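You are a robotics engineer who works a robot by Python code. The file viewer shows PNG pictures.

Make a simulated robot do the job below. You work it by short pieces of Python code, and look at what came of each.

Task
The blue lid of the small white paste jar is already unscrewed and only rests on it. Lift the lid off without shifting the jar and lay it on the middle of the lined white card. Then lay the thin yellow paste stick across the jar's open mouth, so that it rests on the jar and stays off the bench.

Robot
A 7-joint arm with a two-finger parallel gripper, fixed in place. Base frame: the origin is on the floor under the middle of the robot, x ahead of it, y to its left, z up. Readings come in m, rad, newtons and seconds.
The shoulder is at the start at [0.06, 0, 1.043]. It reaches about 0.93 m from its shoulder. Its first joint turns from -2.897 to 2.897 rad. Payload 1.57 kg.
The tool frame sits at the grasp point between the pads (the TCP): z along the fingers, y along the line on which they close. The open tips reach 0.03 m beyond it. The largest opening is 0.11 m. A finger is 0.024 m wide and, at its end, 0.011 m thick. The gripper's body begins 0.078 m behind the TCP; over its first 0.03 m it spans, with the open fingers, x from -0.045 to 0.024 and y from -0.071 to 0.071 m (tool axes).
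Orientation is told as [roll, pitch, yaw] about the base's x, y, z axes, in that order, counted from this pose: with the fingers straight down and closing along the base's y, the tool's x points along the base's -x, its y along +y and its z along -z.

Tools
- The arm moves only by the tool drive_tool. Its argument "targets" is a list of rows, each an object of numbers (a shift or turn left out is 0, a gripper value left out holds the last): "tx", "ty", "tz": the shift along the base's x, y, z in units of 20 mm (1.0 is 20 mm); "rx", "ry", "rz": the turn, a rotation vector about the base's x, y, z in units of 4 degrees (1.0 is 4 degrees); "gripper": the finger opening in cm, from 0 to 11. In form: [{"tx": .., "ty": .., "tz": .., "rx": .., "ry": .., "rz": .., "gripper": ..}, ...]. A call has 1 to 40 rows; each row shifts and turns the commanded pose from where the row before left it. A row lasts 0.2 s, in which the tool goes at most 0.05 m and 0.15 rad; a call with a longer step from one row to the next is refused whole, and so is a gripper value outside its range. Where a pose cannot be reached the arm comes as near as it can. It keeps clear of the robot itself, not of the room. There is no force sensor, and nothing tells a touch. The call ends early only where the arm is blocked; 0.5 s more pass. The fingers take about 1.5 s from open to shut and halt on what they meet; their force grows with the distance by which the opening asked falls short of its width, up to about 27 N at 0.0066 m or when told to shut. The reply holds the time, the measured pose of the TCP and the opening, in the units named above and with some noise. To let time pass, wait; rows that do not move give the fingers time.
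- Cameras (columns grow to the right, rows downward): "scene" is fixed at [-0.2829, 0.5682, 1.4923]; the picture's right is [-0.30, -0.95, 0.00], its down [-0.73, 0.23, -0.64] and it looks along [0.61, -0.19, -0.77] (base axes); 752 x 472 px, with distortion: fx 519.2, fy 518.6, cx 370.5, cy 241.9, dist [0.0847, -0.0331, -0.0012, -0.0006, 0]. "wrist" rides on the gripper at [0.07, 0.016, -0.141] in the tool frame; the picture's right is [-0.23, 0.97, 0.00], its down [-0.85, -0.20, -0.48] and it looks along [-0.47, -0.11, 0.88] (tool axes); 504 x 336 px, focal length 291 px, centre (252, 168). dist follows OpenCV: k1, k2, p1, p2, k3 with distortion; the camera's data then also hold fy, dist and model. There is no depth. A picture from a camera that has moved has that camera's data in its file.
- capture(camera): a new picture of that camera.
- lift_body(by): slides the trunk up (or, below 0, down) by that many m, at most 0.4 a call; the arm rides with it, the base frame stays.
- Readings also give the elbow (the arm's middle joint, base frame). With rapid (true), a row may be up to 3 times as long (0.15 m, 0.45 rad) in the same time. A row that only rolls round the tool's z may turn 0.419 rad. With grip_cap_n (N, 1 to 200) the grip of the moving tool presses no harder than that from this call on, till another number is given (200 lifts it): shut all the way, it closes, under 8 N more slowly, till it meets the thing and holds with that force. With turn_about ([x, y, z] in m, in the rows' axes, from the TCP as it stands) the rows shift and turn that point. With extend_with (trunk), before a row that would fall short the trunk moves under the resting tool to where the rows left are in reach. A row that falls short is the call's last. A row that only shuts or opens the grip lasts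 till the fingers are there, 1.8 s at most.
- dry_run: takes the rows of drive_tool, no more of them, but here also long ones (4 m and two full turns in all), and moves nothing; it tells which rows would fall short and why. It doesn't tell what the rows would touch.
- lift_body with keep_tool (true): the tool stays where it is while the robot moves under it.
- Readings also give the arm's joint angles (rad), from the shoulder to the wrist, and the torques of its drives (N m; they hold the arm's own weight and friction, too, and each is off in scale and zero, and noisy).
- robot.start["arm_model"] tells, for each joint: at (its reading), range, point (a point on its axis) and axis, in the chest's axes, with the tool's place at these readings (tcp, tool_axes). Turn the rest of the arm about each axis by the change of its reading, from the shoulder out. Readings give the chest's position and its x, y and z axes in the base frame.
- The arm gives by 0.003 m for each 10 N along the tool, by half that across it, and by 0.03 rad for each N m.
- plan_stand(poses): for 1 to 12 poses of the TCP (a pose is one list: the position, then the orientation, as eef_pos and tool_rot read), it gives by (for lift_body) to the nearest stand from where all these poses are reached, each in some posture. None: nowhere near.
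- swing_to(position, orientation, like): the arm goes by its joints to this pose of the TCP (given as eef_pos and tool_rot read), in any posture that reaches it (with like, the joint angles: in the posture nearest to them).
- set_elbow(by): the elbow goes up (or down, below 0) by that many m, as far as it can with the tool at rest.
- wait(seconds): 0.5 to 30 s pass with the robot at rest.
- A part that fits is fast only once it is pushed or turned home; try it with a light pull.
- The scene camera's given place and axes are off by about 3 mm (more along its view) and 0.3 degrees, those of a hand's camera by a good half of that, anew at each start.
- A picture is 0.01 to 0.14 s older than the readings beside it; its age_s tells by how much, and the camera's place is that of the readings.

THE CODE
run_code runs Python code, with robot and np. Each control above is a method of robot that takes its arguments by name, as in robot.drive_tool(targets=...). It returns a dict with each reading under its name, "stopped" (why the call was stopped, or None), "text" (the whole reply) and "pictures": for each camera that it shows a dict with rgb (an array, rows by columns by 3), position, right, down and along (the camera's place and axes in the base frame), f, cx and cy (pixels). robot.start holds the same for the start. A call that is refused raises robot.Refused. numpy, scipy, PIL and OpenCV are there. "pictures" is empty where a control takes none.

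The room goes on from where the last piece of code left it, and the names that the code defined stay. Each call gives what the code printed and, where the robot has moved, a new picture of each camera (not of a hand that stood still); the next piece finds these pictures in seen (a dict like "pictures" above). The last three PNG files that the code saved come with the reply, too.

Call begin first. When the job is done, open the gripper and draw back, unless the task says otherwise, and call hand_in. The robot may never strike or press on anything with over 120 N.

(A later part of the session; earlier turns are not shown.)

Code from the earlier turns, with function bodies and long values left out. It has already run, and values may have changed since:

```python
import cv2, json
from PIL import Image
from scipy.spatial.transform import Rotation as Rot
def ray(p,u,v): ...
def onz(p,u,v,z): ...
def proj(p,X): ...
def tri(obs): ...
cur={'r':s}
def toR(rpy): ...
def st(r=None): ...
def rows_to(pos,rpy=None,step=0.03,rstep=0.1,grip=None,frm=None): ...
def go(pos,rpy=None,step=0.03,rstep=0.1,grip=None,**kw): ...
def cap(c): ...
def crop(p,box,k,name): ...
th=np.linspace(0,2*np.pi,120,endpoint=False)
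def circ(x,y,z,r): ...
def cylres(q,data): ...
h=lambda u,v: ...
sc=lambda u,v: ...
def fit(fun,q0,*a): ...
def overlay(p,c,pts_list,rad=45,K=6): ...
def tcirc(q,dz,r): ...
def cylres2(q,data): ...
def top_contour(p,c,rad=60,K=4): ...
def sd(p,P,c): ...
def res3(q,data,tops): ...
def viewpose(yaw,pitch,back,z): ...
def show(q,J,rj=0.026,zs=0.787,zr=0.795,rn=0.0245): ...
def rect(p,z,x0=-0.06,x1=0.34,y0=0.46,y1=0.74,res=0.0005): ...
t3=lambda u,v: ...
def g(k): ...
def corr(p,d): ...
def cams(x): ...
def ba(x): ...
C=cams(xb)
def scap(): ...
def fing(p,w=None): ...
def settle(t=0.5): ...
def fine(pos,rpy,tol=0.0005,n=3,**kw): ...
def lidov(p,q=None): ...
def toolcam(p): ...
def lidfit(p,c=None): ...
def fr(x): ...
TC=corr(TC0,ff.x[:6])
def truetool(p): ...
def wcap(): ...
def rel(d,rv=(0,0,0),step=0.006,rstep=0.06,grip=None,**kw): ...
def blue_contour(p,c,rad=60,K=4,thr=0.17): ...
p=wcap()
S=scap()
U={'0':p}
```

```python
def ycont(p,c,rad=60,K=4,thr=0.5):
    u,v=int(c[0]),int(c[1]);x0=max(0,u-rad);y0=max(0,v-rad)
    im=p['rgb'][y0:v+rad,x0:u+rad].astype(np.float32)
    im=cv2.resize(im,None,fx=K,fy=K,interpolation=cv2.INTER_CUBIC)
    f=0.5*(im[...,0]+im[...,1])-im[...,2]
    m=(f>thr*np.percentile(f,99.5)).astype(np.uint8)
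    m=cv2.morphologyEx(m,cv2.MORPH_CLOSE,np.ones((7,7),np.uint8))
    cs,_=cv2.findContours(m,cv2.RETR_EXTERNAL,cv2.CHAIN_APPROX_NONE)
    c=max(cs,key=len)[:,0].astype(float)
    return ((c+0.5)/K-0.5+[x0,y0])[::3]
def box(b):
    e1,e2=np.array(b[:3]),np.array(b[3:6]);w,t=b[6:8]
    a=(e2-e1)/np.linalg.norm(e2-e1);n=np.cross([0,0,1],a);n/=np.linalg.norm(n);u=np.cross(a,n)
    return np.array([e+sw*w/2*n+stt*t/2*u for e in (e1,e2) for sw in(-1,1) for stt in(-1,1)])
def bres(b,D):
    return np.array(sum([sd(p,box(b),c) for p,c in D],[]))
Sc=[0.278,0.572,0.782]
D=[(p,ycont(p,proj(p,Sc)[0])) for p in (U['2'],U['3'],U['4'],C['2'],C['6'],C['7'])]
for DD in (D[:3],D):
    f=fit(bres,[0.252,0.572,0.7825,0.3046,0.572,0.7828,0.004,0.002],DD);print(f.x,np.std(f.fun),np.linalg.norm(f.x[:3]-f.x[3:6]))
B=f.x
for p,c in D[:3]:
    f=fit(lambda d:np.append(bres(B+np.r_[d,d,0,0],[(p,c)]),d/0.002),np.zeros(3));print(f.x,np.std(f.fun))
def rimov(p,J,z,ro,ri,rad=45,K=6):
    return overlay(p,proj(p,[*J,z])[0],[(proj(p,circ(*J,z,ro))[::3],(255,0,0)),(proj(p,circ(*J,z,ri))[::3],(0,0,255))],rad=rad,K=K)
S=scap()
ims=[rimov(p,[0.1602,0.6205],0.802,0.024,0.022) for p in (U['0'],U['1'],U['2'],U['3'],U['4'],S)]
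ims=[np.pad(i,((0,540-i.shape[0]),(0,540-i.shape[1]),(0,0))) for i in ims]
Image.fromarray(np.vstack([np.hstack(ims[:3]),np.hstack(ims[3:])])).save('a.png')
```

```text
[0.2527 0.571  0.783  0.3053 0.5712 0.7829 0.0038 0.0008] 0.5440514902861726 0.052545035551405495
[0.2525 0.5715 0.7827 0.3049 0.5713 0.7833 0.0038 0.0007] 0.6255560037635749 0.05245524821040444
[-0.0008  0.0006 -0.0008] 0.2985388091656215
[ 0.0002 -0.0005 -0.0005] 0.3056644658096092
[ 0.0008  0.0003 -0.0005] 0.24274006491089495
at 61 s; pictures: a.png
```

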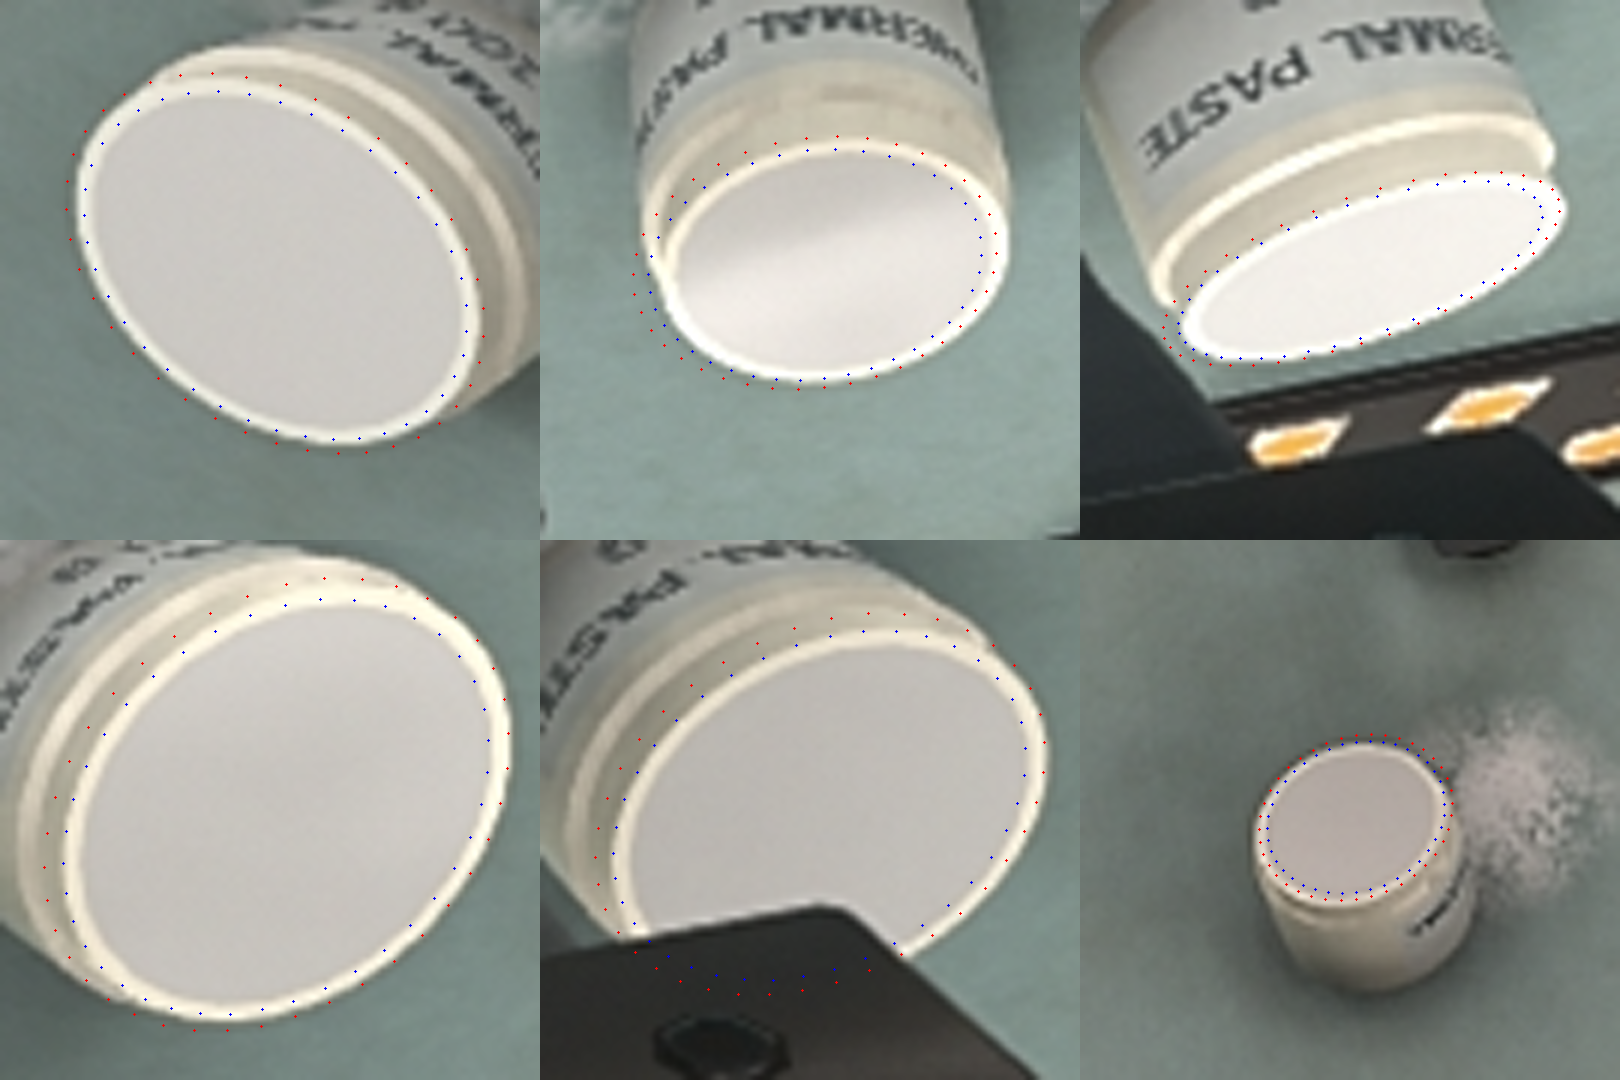

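```python
def stickfit(p,B0=None,prior=0.002):
    B0=B if B0 is None else B0
    c=ycont(p,proj(p,(B0[:3]+B0[3:6])/2)[0],rad=60)
    def mk(d):
        m=(B0[:3]+B0[3:6])/2;Rz=Rot.from_rotvec([0,0,d[3]*20]).as_matrix()
        return np.r_[m+d[:3]+Rz@(B0[:3]-m),m+d[:3]+Rz@(B0[3:6]-m),B0[6:]]
    f=fit(lambda d:np.append(bres(mk(d),[(p,c)]),d[:3]/prior),np.zeros(4));b=mk(f.x)
    m=(b[:3]+b[3:6])/2;a=b[3:6]-b[:3];a/=np.linalg.norm(a)
    print('stick',m,'tool',p['R'].T@(m-p['tcp']),'dir',p['R'].T@a,'res',np.std(f.fun));return b,m
p=wcap();b,m=stickfit(p)
d=m-p['R']@[0,0,0.036]-p['tcp'];rel(d,step=0.004,grip=6.4)
p=wcap();b,m=stickfit(p)
Image.fromarray(overlay(p,(252,140),[(proj(p,fing(p)),(255,0,0)),(proj(p,box(b)),(0,0,255))],rad=75,K=6)).save('a.png')
```

```text
stick [0.2795 0.5718 0.7822] tool [ 0.0016 -0.0017  0.054 ] dir [ 0.0022 -1.     -0.0057] res 0.23078443033015972
t 63.0 pos [0.2793, 0.5711, 0.817] rot [-0.001, 0.005, 1.567] w 0.0637 stopped None q [-1.204, 0.637, 0.695, 0.613, 0.007, 1.199, -0.37] elbow [0.1492, 0.2347, 1.1635]
stick [0.2786 0.5735 0.781 ] tool [-0.0009  0.0005  0.0371] dir [ 0.0052 -1.     -0.0104] res 0.28352964805428743
at 63 s; pictures: scene, wrist, a.png
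```

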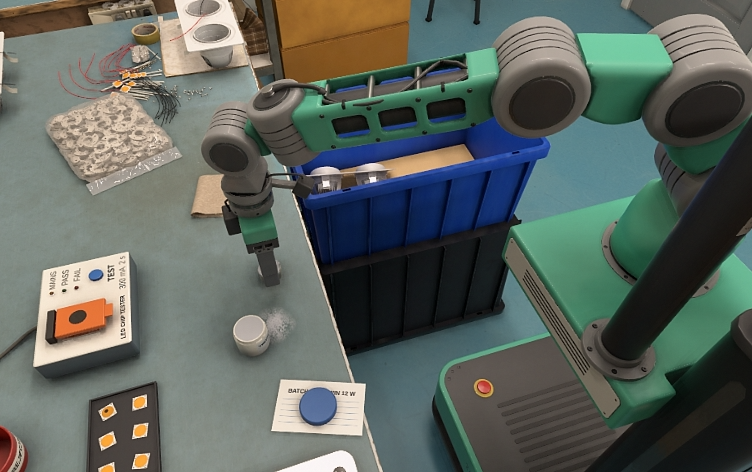

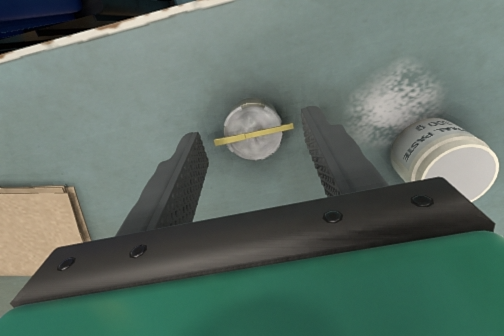

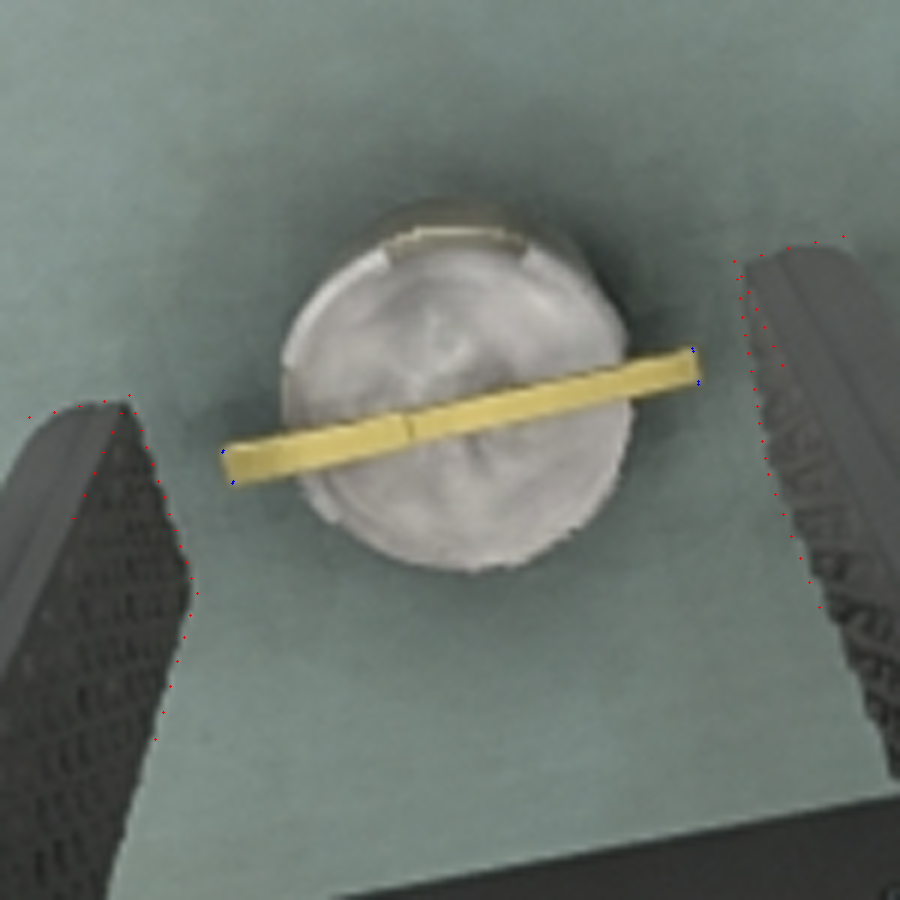

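```python
rel(p['R']@[0,0.0004,0.0102],step=0.003)
p=wcap();b,m=stickfit(p);print(p['tcp'])
Image.fromarray(overlay(p,(252,140),[(proj(p,fing(p)),(255,0,0)),(proj(p,box(b)),(0,0,255))],rad=75,K=6)).save('a.png')
```

```text
t 64.7 pos [0.2796, 0.5709, 0.8061] rot [-0.001, 0.005, 1.567] w 0.0637 stopped None q [-1.204, 0.649, 0.702, 0.614, 0.007, 1.18, -0.368] elbow [0.1493, 0.239, 1.1565]
stick [0.2795 0.5721 0.7798] tool [-0.0014 -0.0004  0.0265] dir [ 0.0044 -0.9999 -0.0091] res 0.3010399837013052
[0.279  0.5707 0.8063]
at 65 s; pictures: scene, wrist, a.png
```

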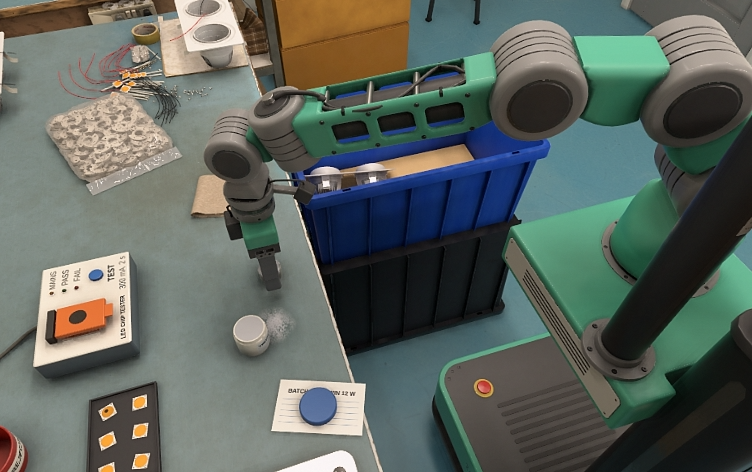

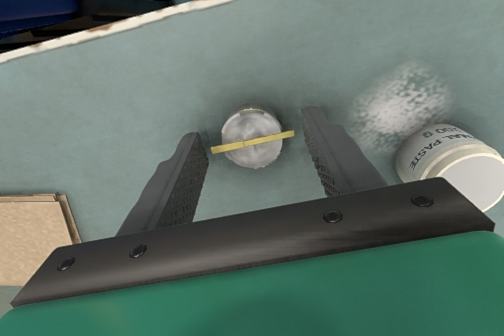

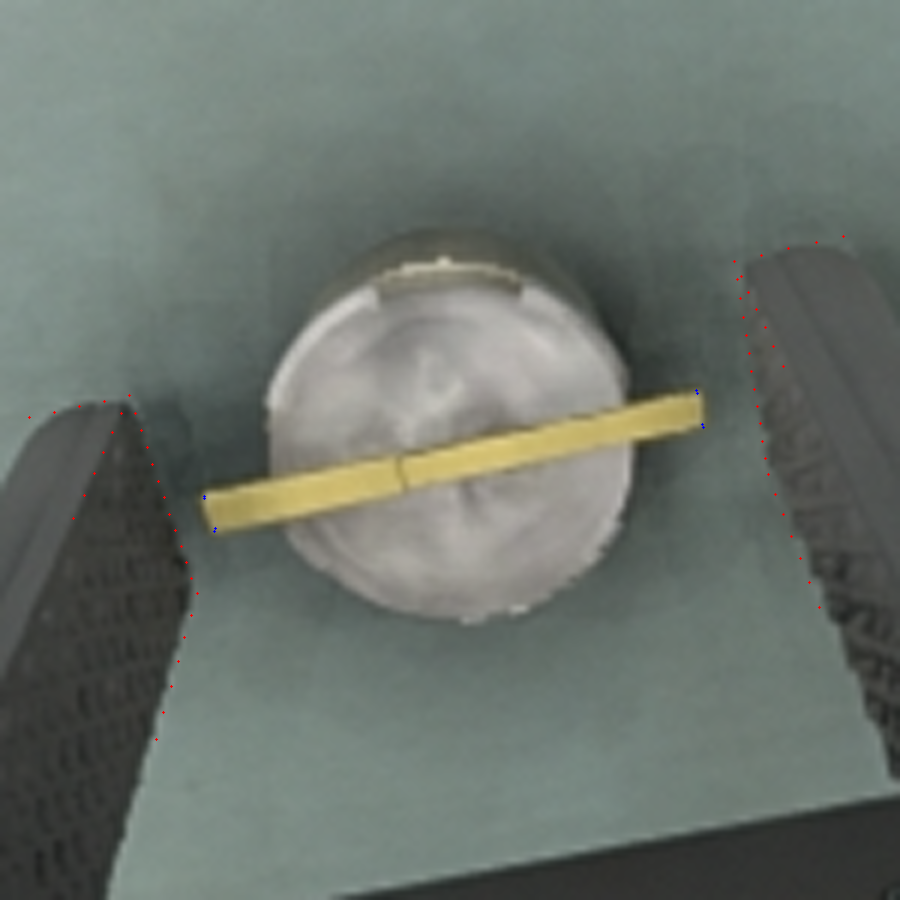

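```python
rel([0,0,0.001])
cur['r']=robot.drive_tool(targets=[{'gripper':5.7}]);st()
cur['r']=robot.drive_tool(targets=[{'gripper':0}],grip_cap_n=4);st()
settle(1.0);st()
p=wcap();b,m=stickfit(p);print(p['tcp']);PG=p
Image.fromarray(overlay(p,(252,140),[(proj(p,fing(p)),(255,0,0))],rad=75,K=6)).save('a.png')
```

```text
t 65.7 pos [0.2797, 0.5709, 0.8078] rot [-0.001, 0.005, 1.567] w 0.0637 stopped None q [-1.204, 0.649, 0.7, 0.614, 0.007, 1.182, -0.368] elbow [0.1493, 0.239, 1.1565]
t 66.7 pos [0.2801, 0.5708, 0.8092] rot [-0.001, 0.005, 1.567] w 0.058 stopped None q [-1.206, 0.649, 0.698, 0.613, 0.007, 1.183, -0.368] elbow [0.1496, 0.2382, 1.1589]
t 68.3 pos [0.2798, 0.5704, 0.8089] rot [-0.001, 0.006, 1.567] w 0.0526 stopped None q [-1.206, 0.648, 0.7, 0.614, 0.009, 1.183, -0.37] elbow [0.1485, 0.2378, 1.1566]
t 69.3 pos [0.2798, 0.5705, 0.8089] rot [-0.001, 0.006, 1.567] w 0.0526 stopped None q [-1.206, 0.648, 0.7, 0.614, 0.009, 1.183, -0.37] elbow [0.1485, 0.2378, 1.1566]
stick [0.277  0.5717 0.7788] tool [-0.0013 -0.0002  0.0296] dir [ 0.0052 -0.9999 -0.0098] res 0.3237765124241353
[0.2768 0.5705 0.8084]
at 69 s; pictures: scene, wrist, a.png
```

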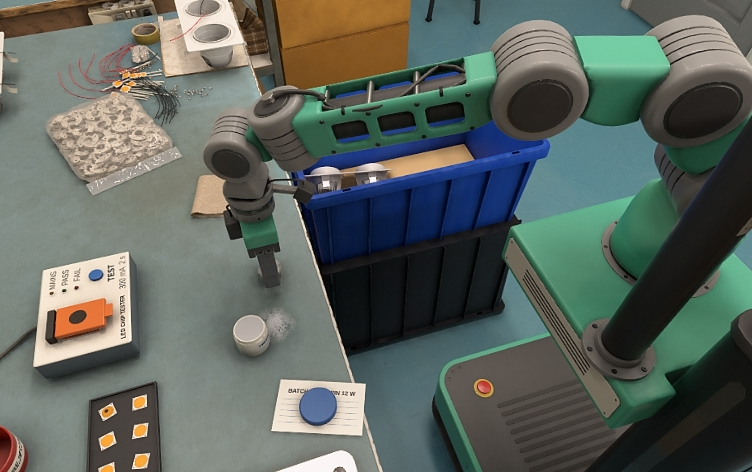

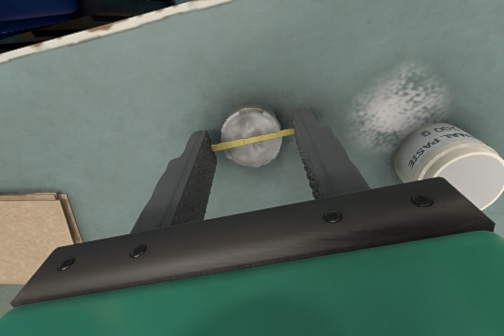

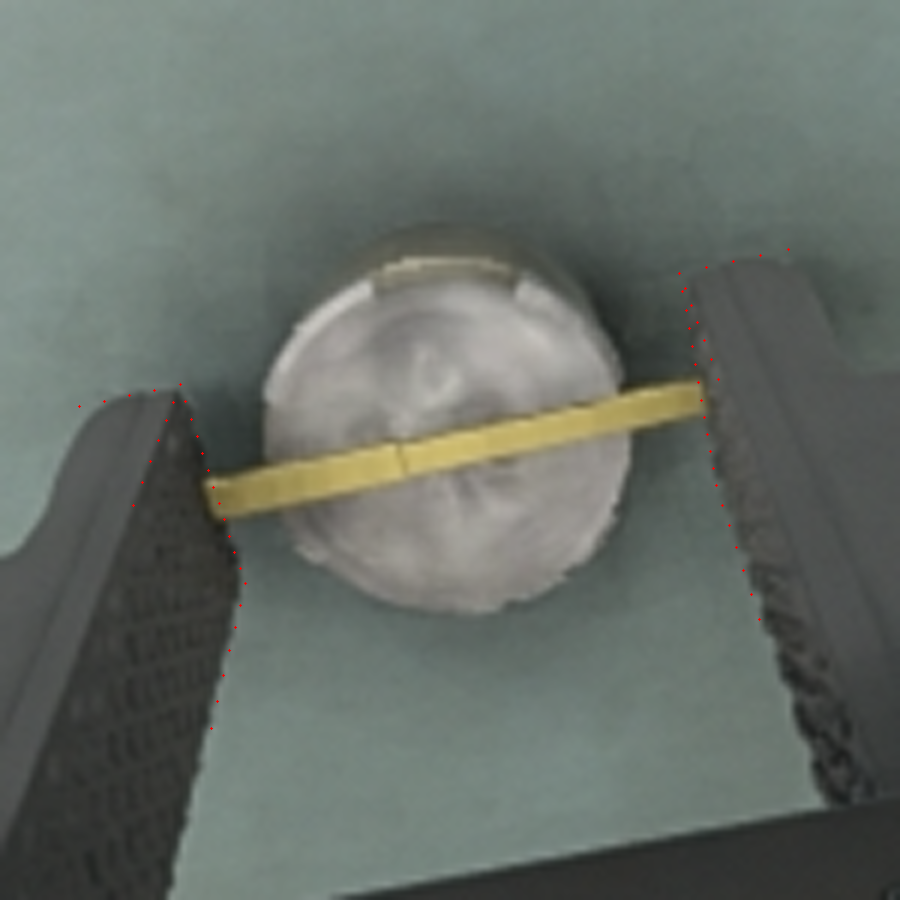

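```python
cur['r']=robot.drive_tool(targets=[{'gripper':5.8}]);settle();st()
rel([0,0,-0.0017]);settle();st()
p=wcap();b,m=stickfit(p);print(p['tcp'])
cur['r']=robot.drive_tool(targets=[{'gripper':0}],grip_cap_n=4);st()
settle(1.0);st()
p=wcap();b,m=stickfit(p);print(p['tcp']);PG=p
Image.fromarray(overlay(p,(252,140),[(proj(p,fing(p)),(255,0,0))],rad=60,K=8)).save('a.png')
```

```text
t 70.6 pos [0.2798, 0.5706, 0.8088] rot [-0.001, 0.006, 1.567] w 0.0573 stopped None q [-1.206, 0.649, 0.698, 0.614, 0.009, 1.183, -0.37] elbow [0.1512, 0.2358, 1.1575]
t 71.6 pos [0.2789, 0.5701, 0.8072] rot [-0.001, 0.006, 1.567] w 0.0573 stopped None q [-1.206, 0.653, 0.698, 0.613, 0.009, 1.18, -0.37] elbow [0.1486, 0.24, 1.1582]
t 72.1 pos [0.2789, 0.5701, 0.8073] rot [-0.001, 0.006, 1.567] w 0.0573 stopped None q [-1.206, 0.653, 0.698, 0.613, 0.009, 1.18, -0.37] elbow [0.1486, 0.24, 1.1582]
stick [0.2775 0.5721 0.7805] tool [-0.0004  0.      0.0261] dir [ 0.0049 -1.     -0.0092] res 0.3087156557776135
[0.2774 0.5719 0.8065]
t 74.1 pos [0.2794, 0.5699, 0.8062] rot [-0.001, 0.006, 1.567] w 0.0526 stopped None q [-1.208, 0.653, 0.7, 0.614, 0.01, 1.18, -0.37] elbow [0.1486, 0.24, 1.1582]
t 75.1 pos [0.2794, 0.5699, 0.8062] rot [-0.001, 0.006, 1.567] w 0.0525 stopped None q [-1.208, 0.653, 0.7, 0.614, 0.01, 1.18, -0.37] elbow [0.1486, 0.24, 1.1582]
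stick [0.2771 0.5725 0.778 ] tool [-0.0011  0.0001  0.028 ] dir [ 0.0034 -0.9999 -0.0087] res 0.34677840723261777
[0.2771 0.5715 0.806 ]
at 75 s; pictures: scene, wrist, a.png
```

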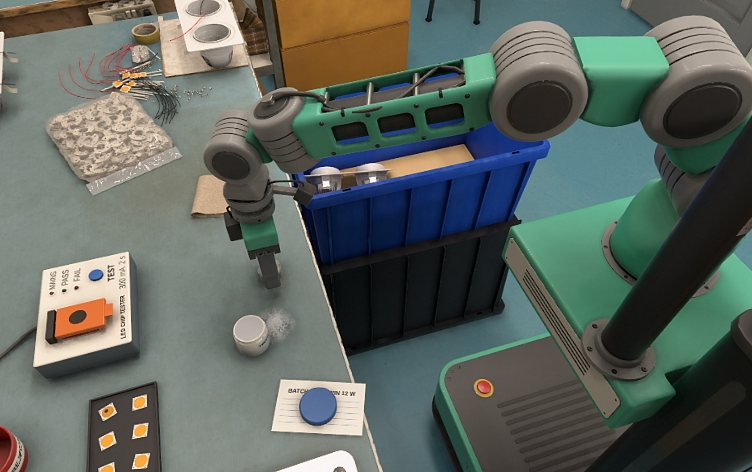

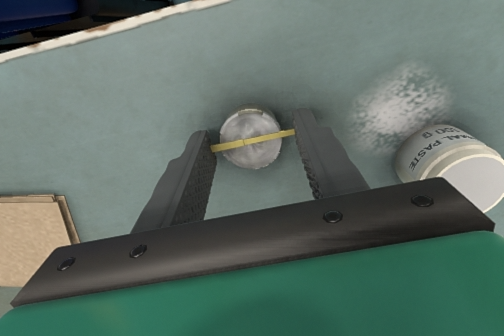

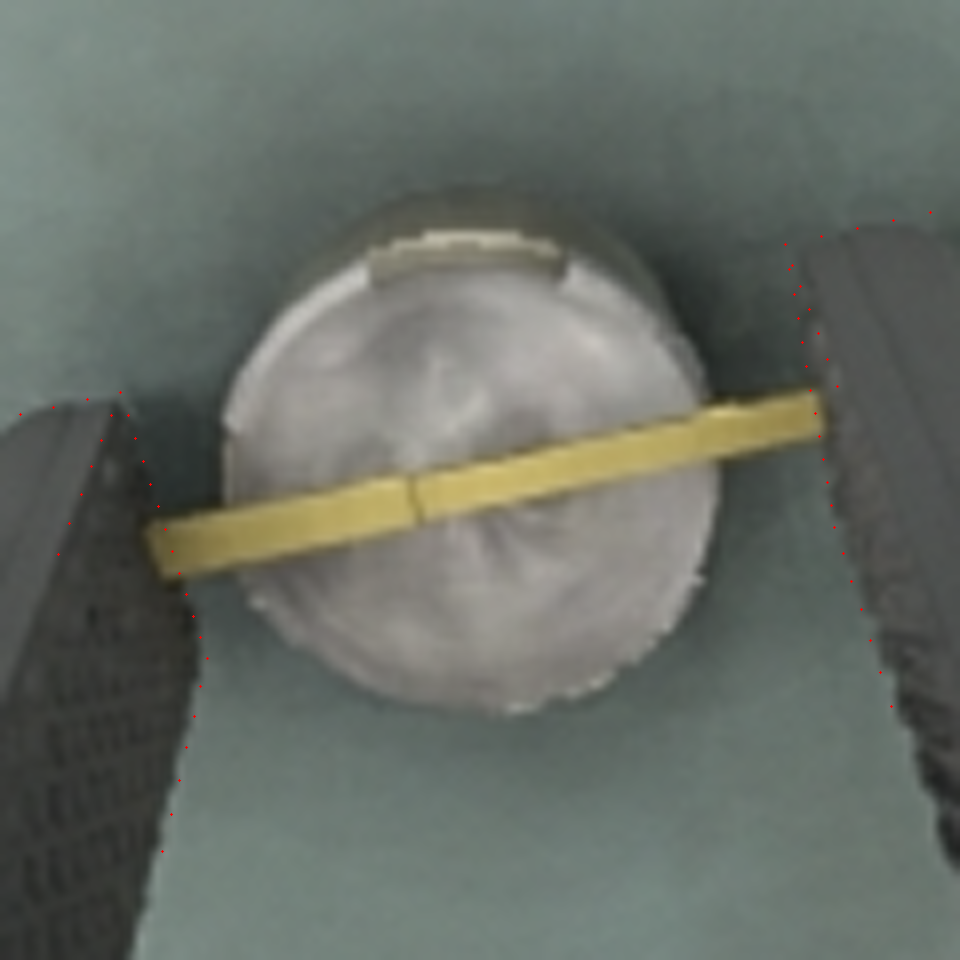

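```python
rel([0,0,0.008],step=0.002)
p=wcap();print(p['tcp'])
Image.fromarray(overlay(p,(252,140),[],rad=60,K=8)).save('a.png')
```

```text
t 76.7 pos [0.2794, 0.5706, 0.8132] rot [-0.001, 0.006, 1.567] w 0.0525 stopped None q [-1.206, 0.641, 0.696, 0.62, 0.01, 1.19, -0.37] elbow [0.1506, 0.2359, 1.1638]
[0.2788 0.5702 0.8131]
at 77 s; pictures: scene, wrist, a.png
```

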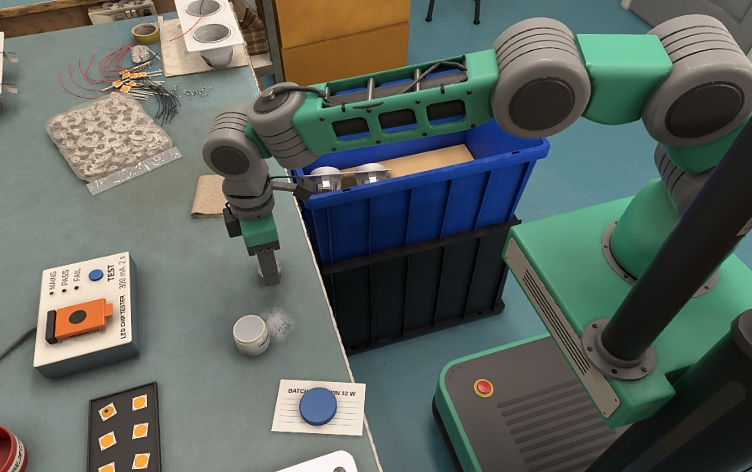

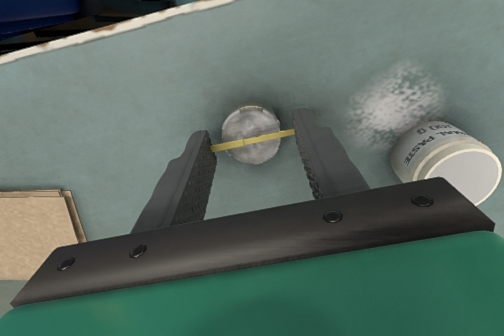

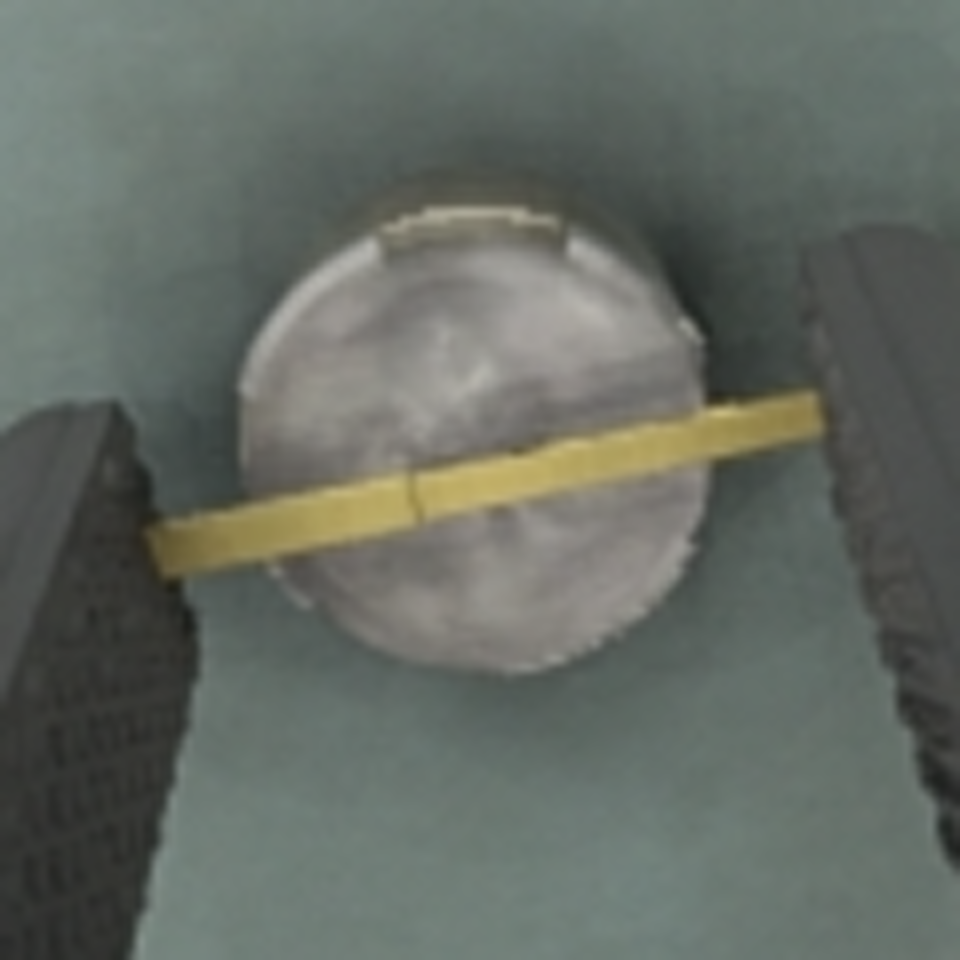

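```python
rel([0,0,0.04],step=0.008)
p=wcap()
rel(np.array([0.1592,0.6205-0.0005,0.852])-p['tcp'],step=0.01)
p=wcap();U['5']=p;print(p['tcp'])
def rimpts(p,J,z,r=0.0228,span=0.003):
    # radial edge search for the rim's outer and inner edges (bright ring)
    gimg=p['rgb'].astype(np.float32).mean(2);out=[]
    rs=np.linspace(r-span-0.001,r+span,41)
    for a in th[::2]:
        P=np.stack([J[0]+rs*np.cos(a),J[1]+rs*np.sin(a),np.full_like(rs,z)],1);uv=proj(p,P).astype(np.float32)
        v=cv2.remap(gimg,uv[:,0][None],uv[:,1][None],cv2.INTER_CUBIC)[0]
        i=int(np.argmax(v))
        if 4<i<36 and v[i]-v[0]>12 and v[i]-v[min(i+10,40)]>15 and v[i]>150:
            w=np.clip(v[max(0,i-6):i+7]-(v[i]-12),0,None);out.append((uv[max(0,i-6):i+7]*w[:,None]).sum(0)/w.sum())
    return np.array(out)
def rimfit(D,x0):
    return fit(lambda x:np.array(sum([sd(p,circ(*x),c) for p,c in D],[])),x0)
RD=[(U[k],rimpts(U[k],[0.1592,0.6205],0.802)) for k in '01345']+[(PG,rimpts(PG,[0.1592,0.6205],0.802))]
print([len(c) for _,c in RD])
f=rimfit(RD,[0.1592,0.6205,0.802,0.022]);print(f.x,np.std(f.fun));RIM=f.x
Image.fromarray(overlay(p,(252,135),[(RD[4][1],(255,0,0)),(proj(p,circ(*RIM))[::2],(0,0,255))],rad=60,K=8)).save('a.png')
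```

```text
t 78.6 pos [0.2791, 0.5697, 0.8528] rot [-0.001, 0.006, 1.567] w 0.0525 stopped None q [-1.208, 0.6, 0.67, 0.632, 0.012, 1.243, -0.372] elbow [0.1492, 0.2347, 1.1795]
t 82.1 pos [0.1602, 0.6221, 0.8518] rot [-0.001, 0.006, 1.567] w 0.0525 stopped None q [-1.412, 0.73, 0.572, 0.557, 0.01, 1.288, -0.166] elbow [0.1011, 0.2644, 1.1647]
[0.1596 0.6216 0.8523]
[60, 60, 60, 45, 42, 33]
[0.1591 0.6204 0.8024 0.0221] 1.1226257609433776
at 82 s; pictures: scene, wrist, a.png
```

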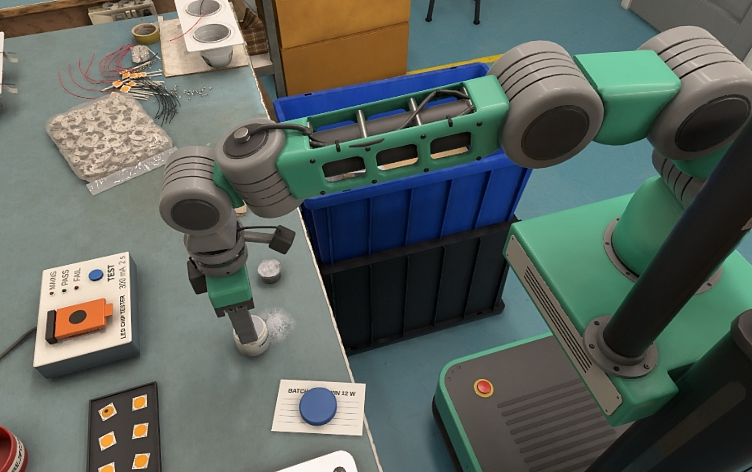

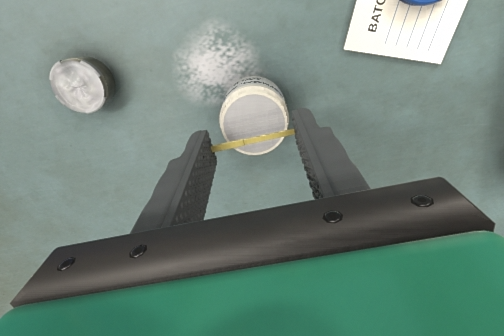

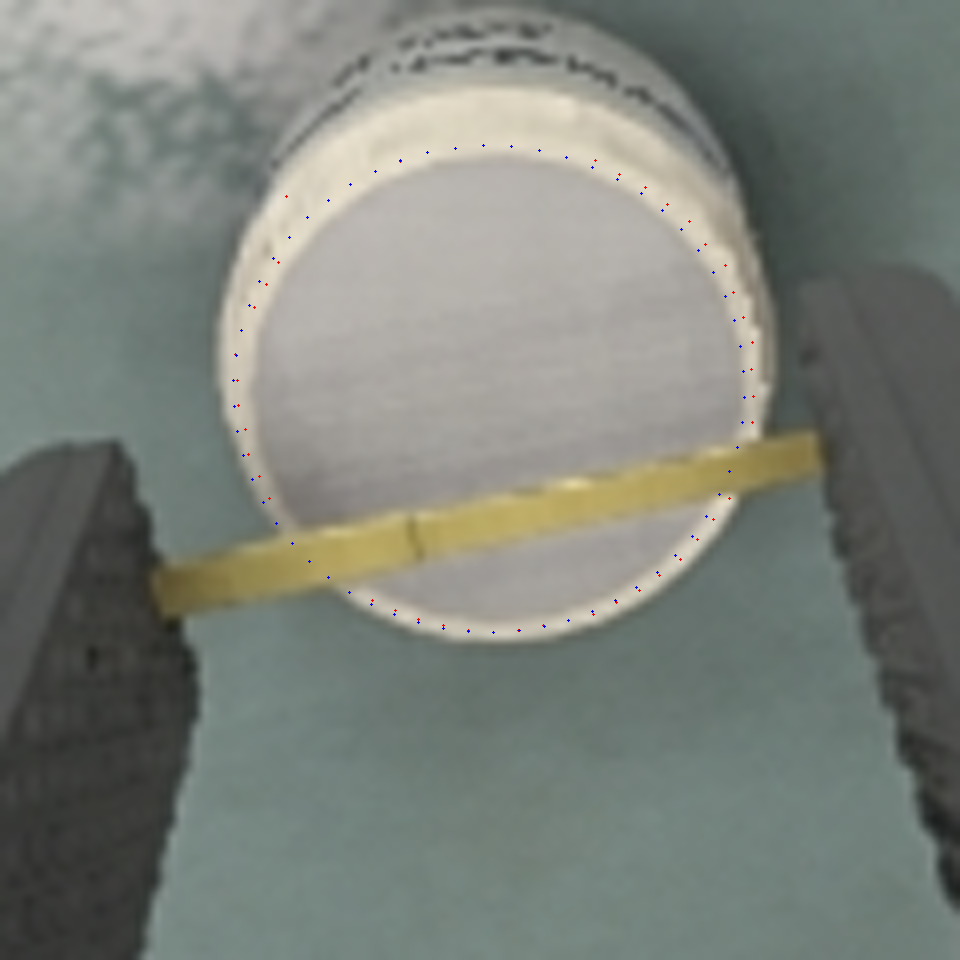

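```python
def rimtool(p,z=None):
    c=rimpts(p,RIM[:2],RIM[2]);z=RIM[2] if z is None else z
    f=fit(lambda x:np.array(sd(p,circ(x[0],x[1],z,x[2]),c)),[RIM[0],RIM[1],0.022])
    X=np.array([f.x[0],f.x[1],z]);print('rim',f.x,len(c),'tool',p['R'].T@(X-p['tcp']));return X
def stickpos(p,zt=0.0245):
    c=ycont(p,(253,141),rad=55);(u,v),_,_=cv2.minAreaRect(c.astype(np.float32))
    X=onz(TC,u,v,zt);print('stick px',u,v,'tool',X);return p['tcp']+p['R']@X
X=rimtool(p);Y=stickpos(p)
d=X-Y;d[2]+=0.008;print(d)
rel(d,step=0.003)
p=wcap();print(p['tcp']);X=rimtool(p);Y=stickpos(p);print(X-Y)
Image.fromarray(overlay(p,(252,135),[],rad=60,K=8)).save('a.png')
S=scap();crop(S,(200,270,310,370),8,'b.png')
```

```text
rim [0.1584 0.6204 0.0222] 43 tool [0.0009 0.0014 0.0498]
stick px 253.00949096679688 139.9129180908203 tool [0.0003 0.0008 0.0245]
[-0.0005 -0.0008 -0.0173]
t 84.2 pos [0.1602, 0.6212, 0.8367] rot [-0.001, 0.006, 1.567] w 0.0525 stopped None q [-1.412, 0.744, 0.585, 0.562, 0.01, 1.257, -0.164] elbow [0.101, 0.2594, 1.1604]
[0.16   0.6207 0.8351]
rim [0.1591 0.6198 0.0221] 44 tool [0.0006 0.0009 0.0327]
stick px 253.3448486328125 139.73023986816406 tool [0.0003 0.001  0.0245]
[ 0.0001 -0.0003 -0.0081]
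at 84 s; pictures: scene, wrist, a.png, b.png
```

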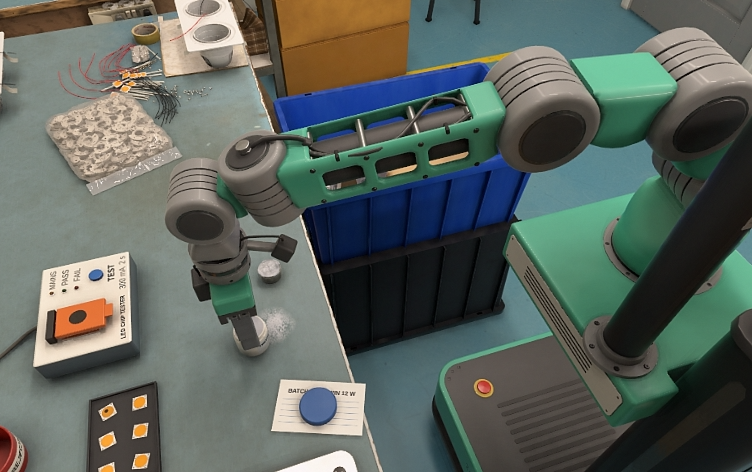

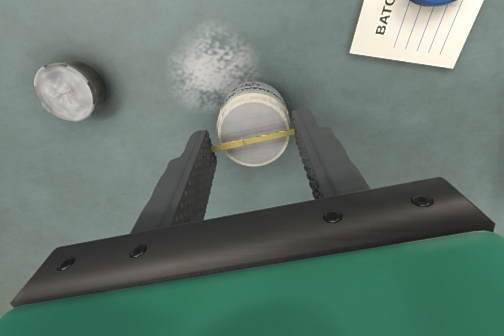

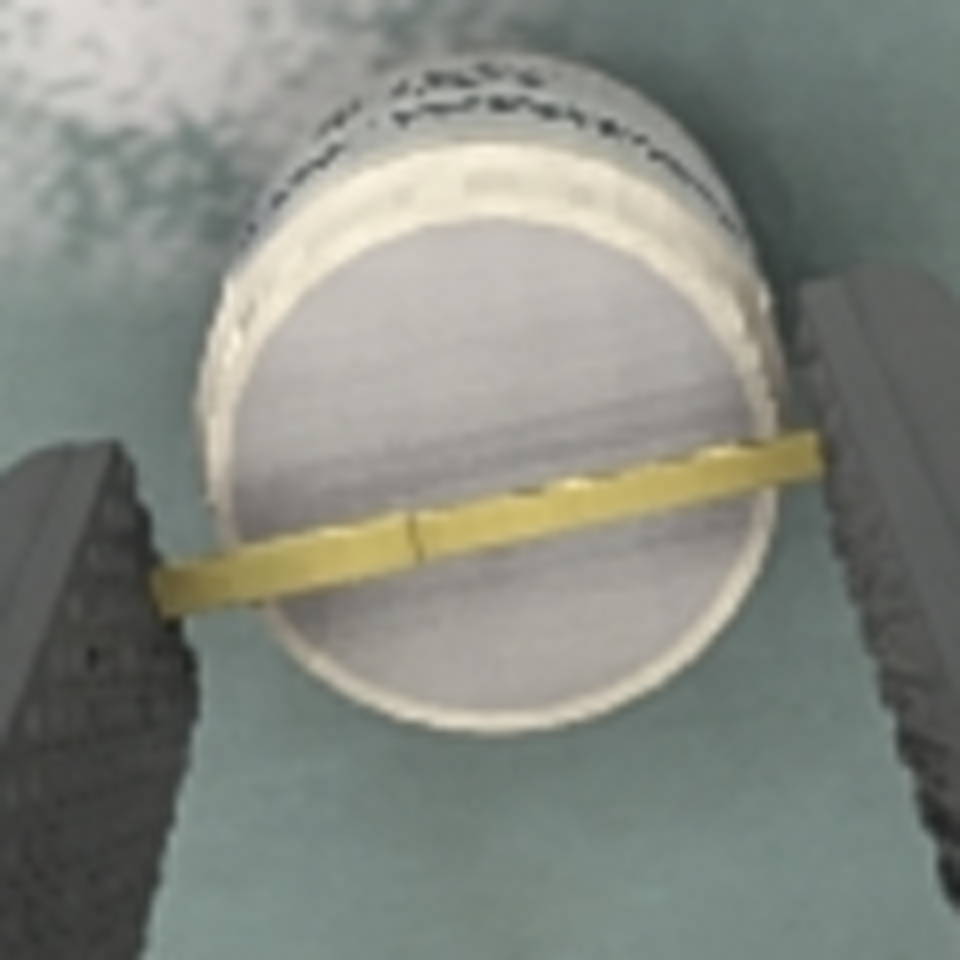

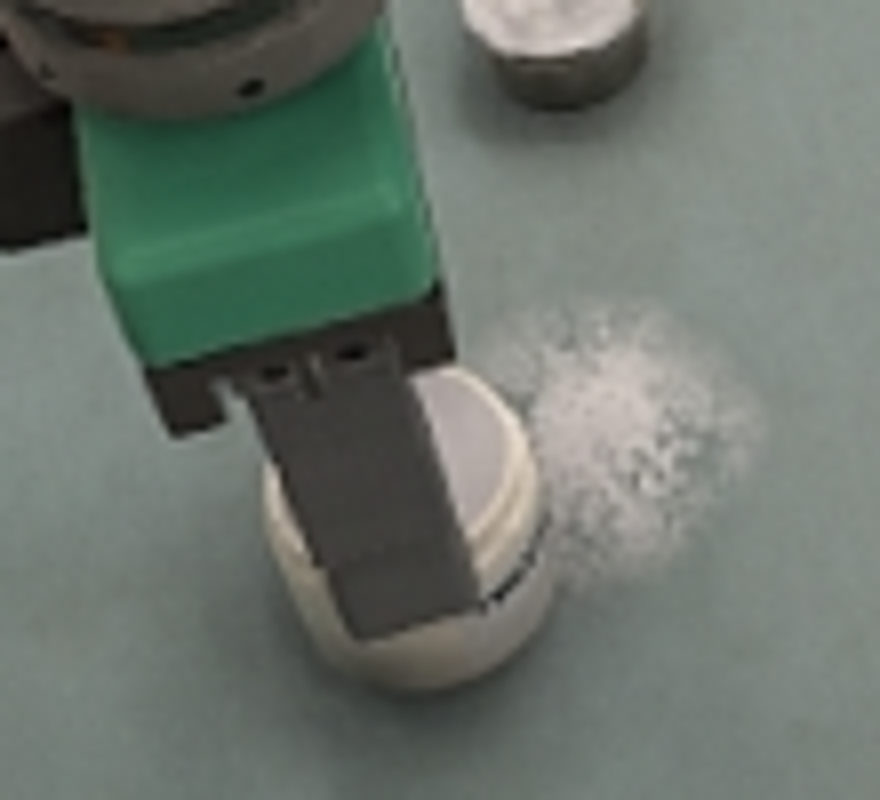

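```python
rel([0,0,-0.005],step=0.002)
def chk():
    global p
    p=wcap();print(p['tcp'],cur['r']['joint torques']);X=rimtool(p);Y=stickpos(p);print('  diff',X-Y)
chk()
rel([0,0,-0.0015]);chk()
Image.fromarray(overlay(p,(252,135),[],rad=60,K=8)).save('a.png')
S=scap();crop(S,(200,270,310,370),8,'b.png')
```

```text
t 85.6 pos [0.162, 0.6201, 0.8295] rot [-0.002, 0.005, 1.567] w 0.0525 stopped None q [-1.414, 0.745, 0.59, 0.564, 0.009, 1.246, -0.162] elbow [0.1036, 0.2656, 1.1538]
[0.1594 0.6205 0.8298] [-1.28, -18.65, -21.23, -4.49, -0.11, -0.15, 0.04]
rim [0.1589 0.6204 0.0222] 40 tool [0.     0.0006 0.0273]
stick px 253.21444702148438 139.80429077148438 tool [0.0003 0.0009 0.0245]
  diff [ 0.0004  0.0003 -0.0028]
t 86.5 pos [0.1593, 0.6205, 0.8277] rot [-0.002, 0.005, 1.567] w 0.0525 stopped None q [-1.414, 0.749, 0.59, 0.564, 0.009, 1.243, -0.162] elbow [0.1001, 0.2626, 1.1571]
[0.1592 0.6216 0.8276] [-1.31, -18.45, -21.26, -4.87, -0.11, 0.02, 0.06]
rim [0.159  0.621  0.0222] 41 tool [0.0004 0.0004 0.0252]
stick px 253.1660919189453 139.50759887695312 tool [0.0005 0.0009 0.0245]
  diff [ 0.0006  0.0001 -0.0007]
at 87 s; pictures: scene, wrist, a.png, b.png
```

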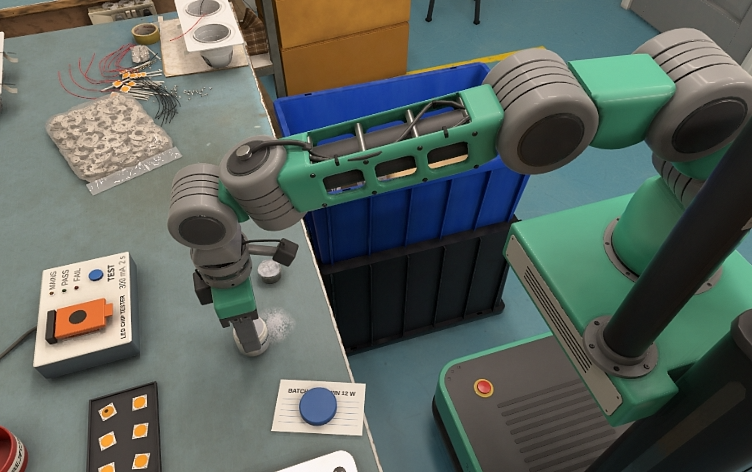

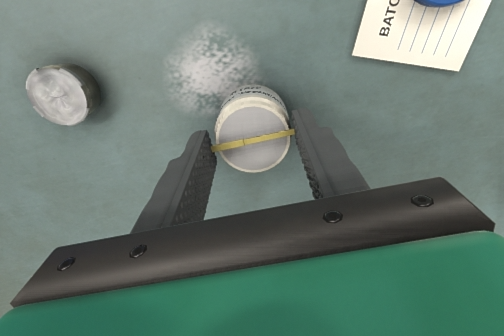

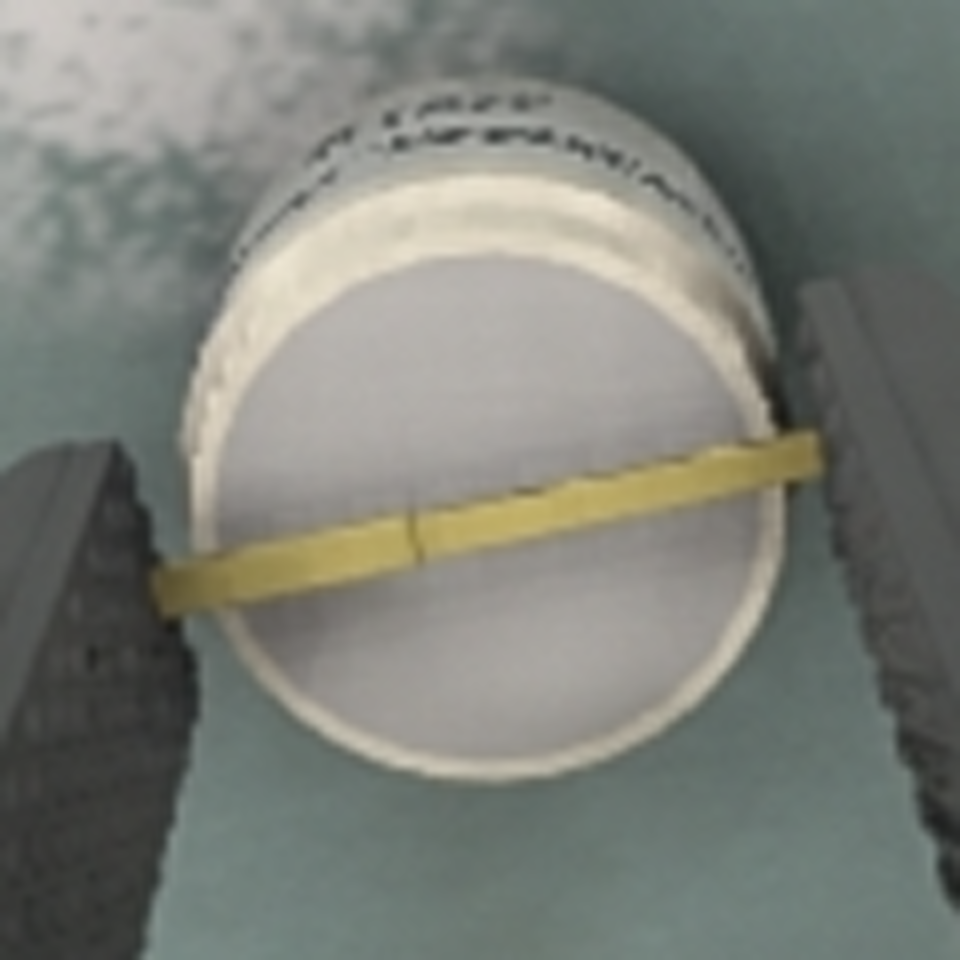

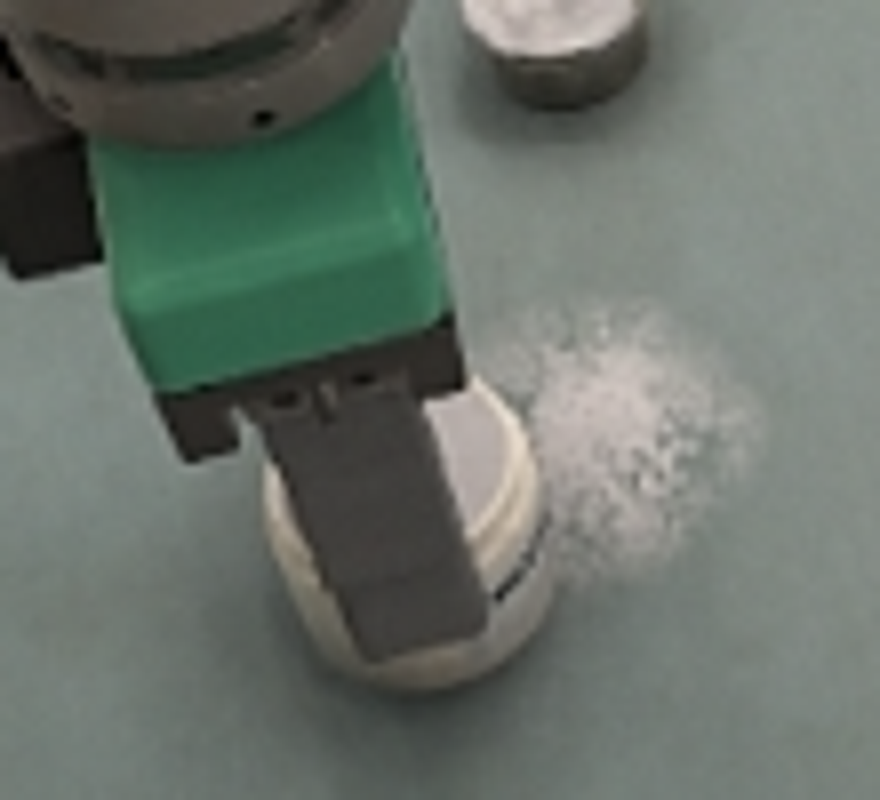

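```python
rel([0,0,-0.001]);chk()
Image.fromarray(overlay(p,(252,135),[],rad=60,K=8)).save('a.png')
```

```text
t 87.6 pos [0.1604, 0.6198, 0.8271] rot [-0.002, 0.005, 1.567] w 0.0525 stopped None q [-1.414, 0.752, 0.59, 0.562, 0.009, 1.241, -0.162] elbow [0.103, 0.2645, 1.1555]
[0.1591 0.6219 0.827 ] [-0.88, -18.55, -21.52, -4.75, -0.04, -0.08, -0.01]
rim [0.1588 0.6214 0.0222] 41 tool [0.0003 0.0004 0.0246]
stick px 253.24559020996094 139.54263305664062 tool [0.0005 0.001  0.0245]
  diff [ 0.0006  0.0001 -0.0001]
at 88 s; pictures: scene, wrist, a.png
```

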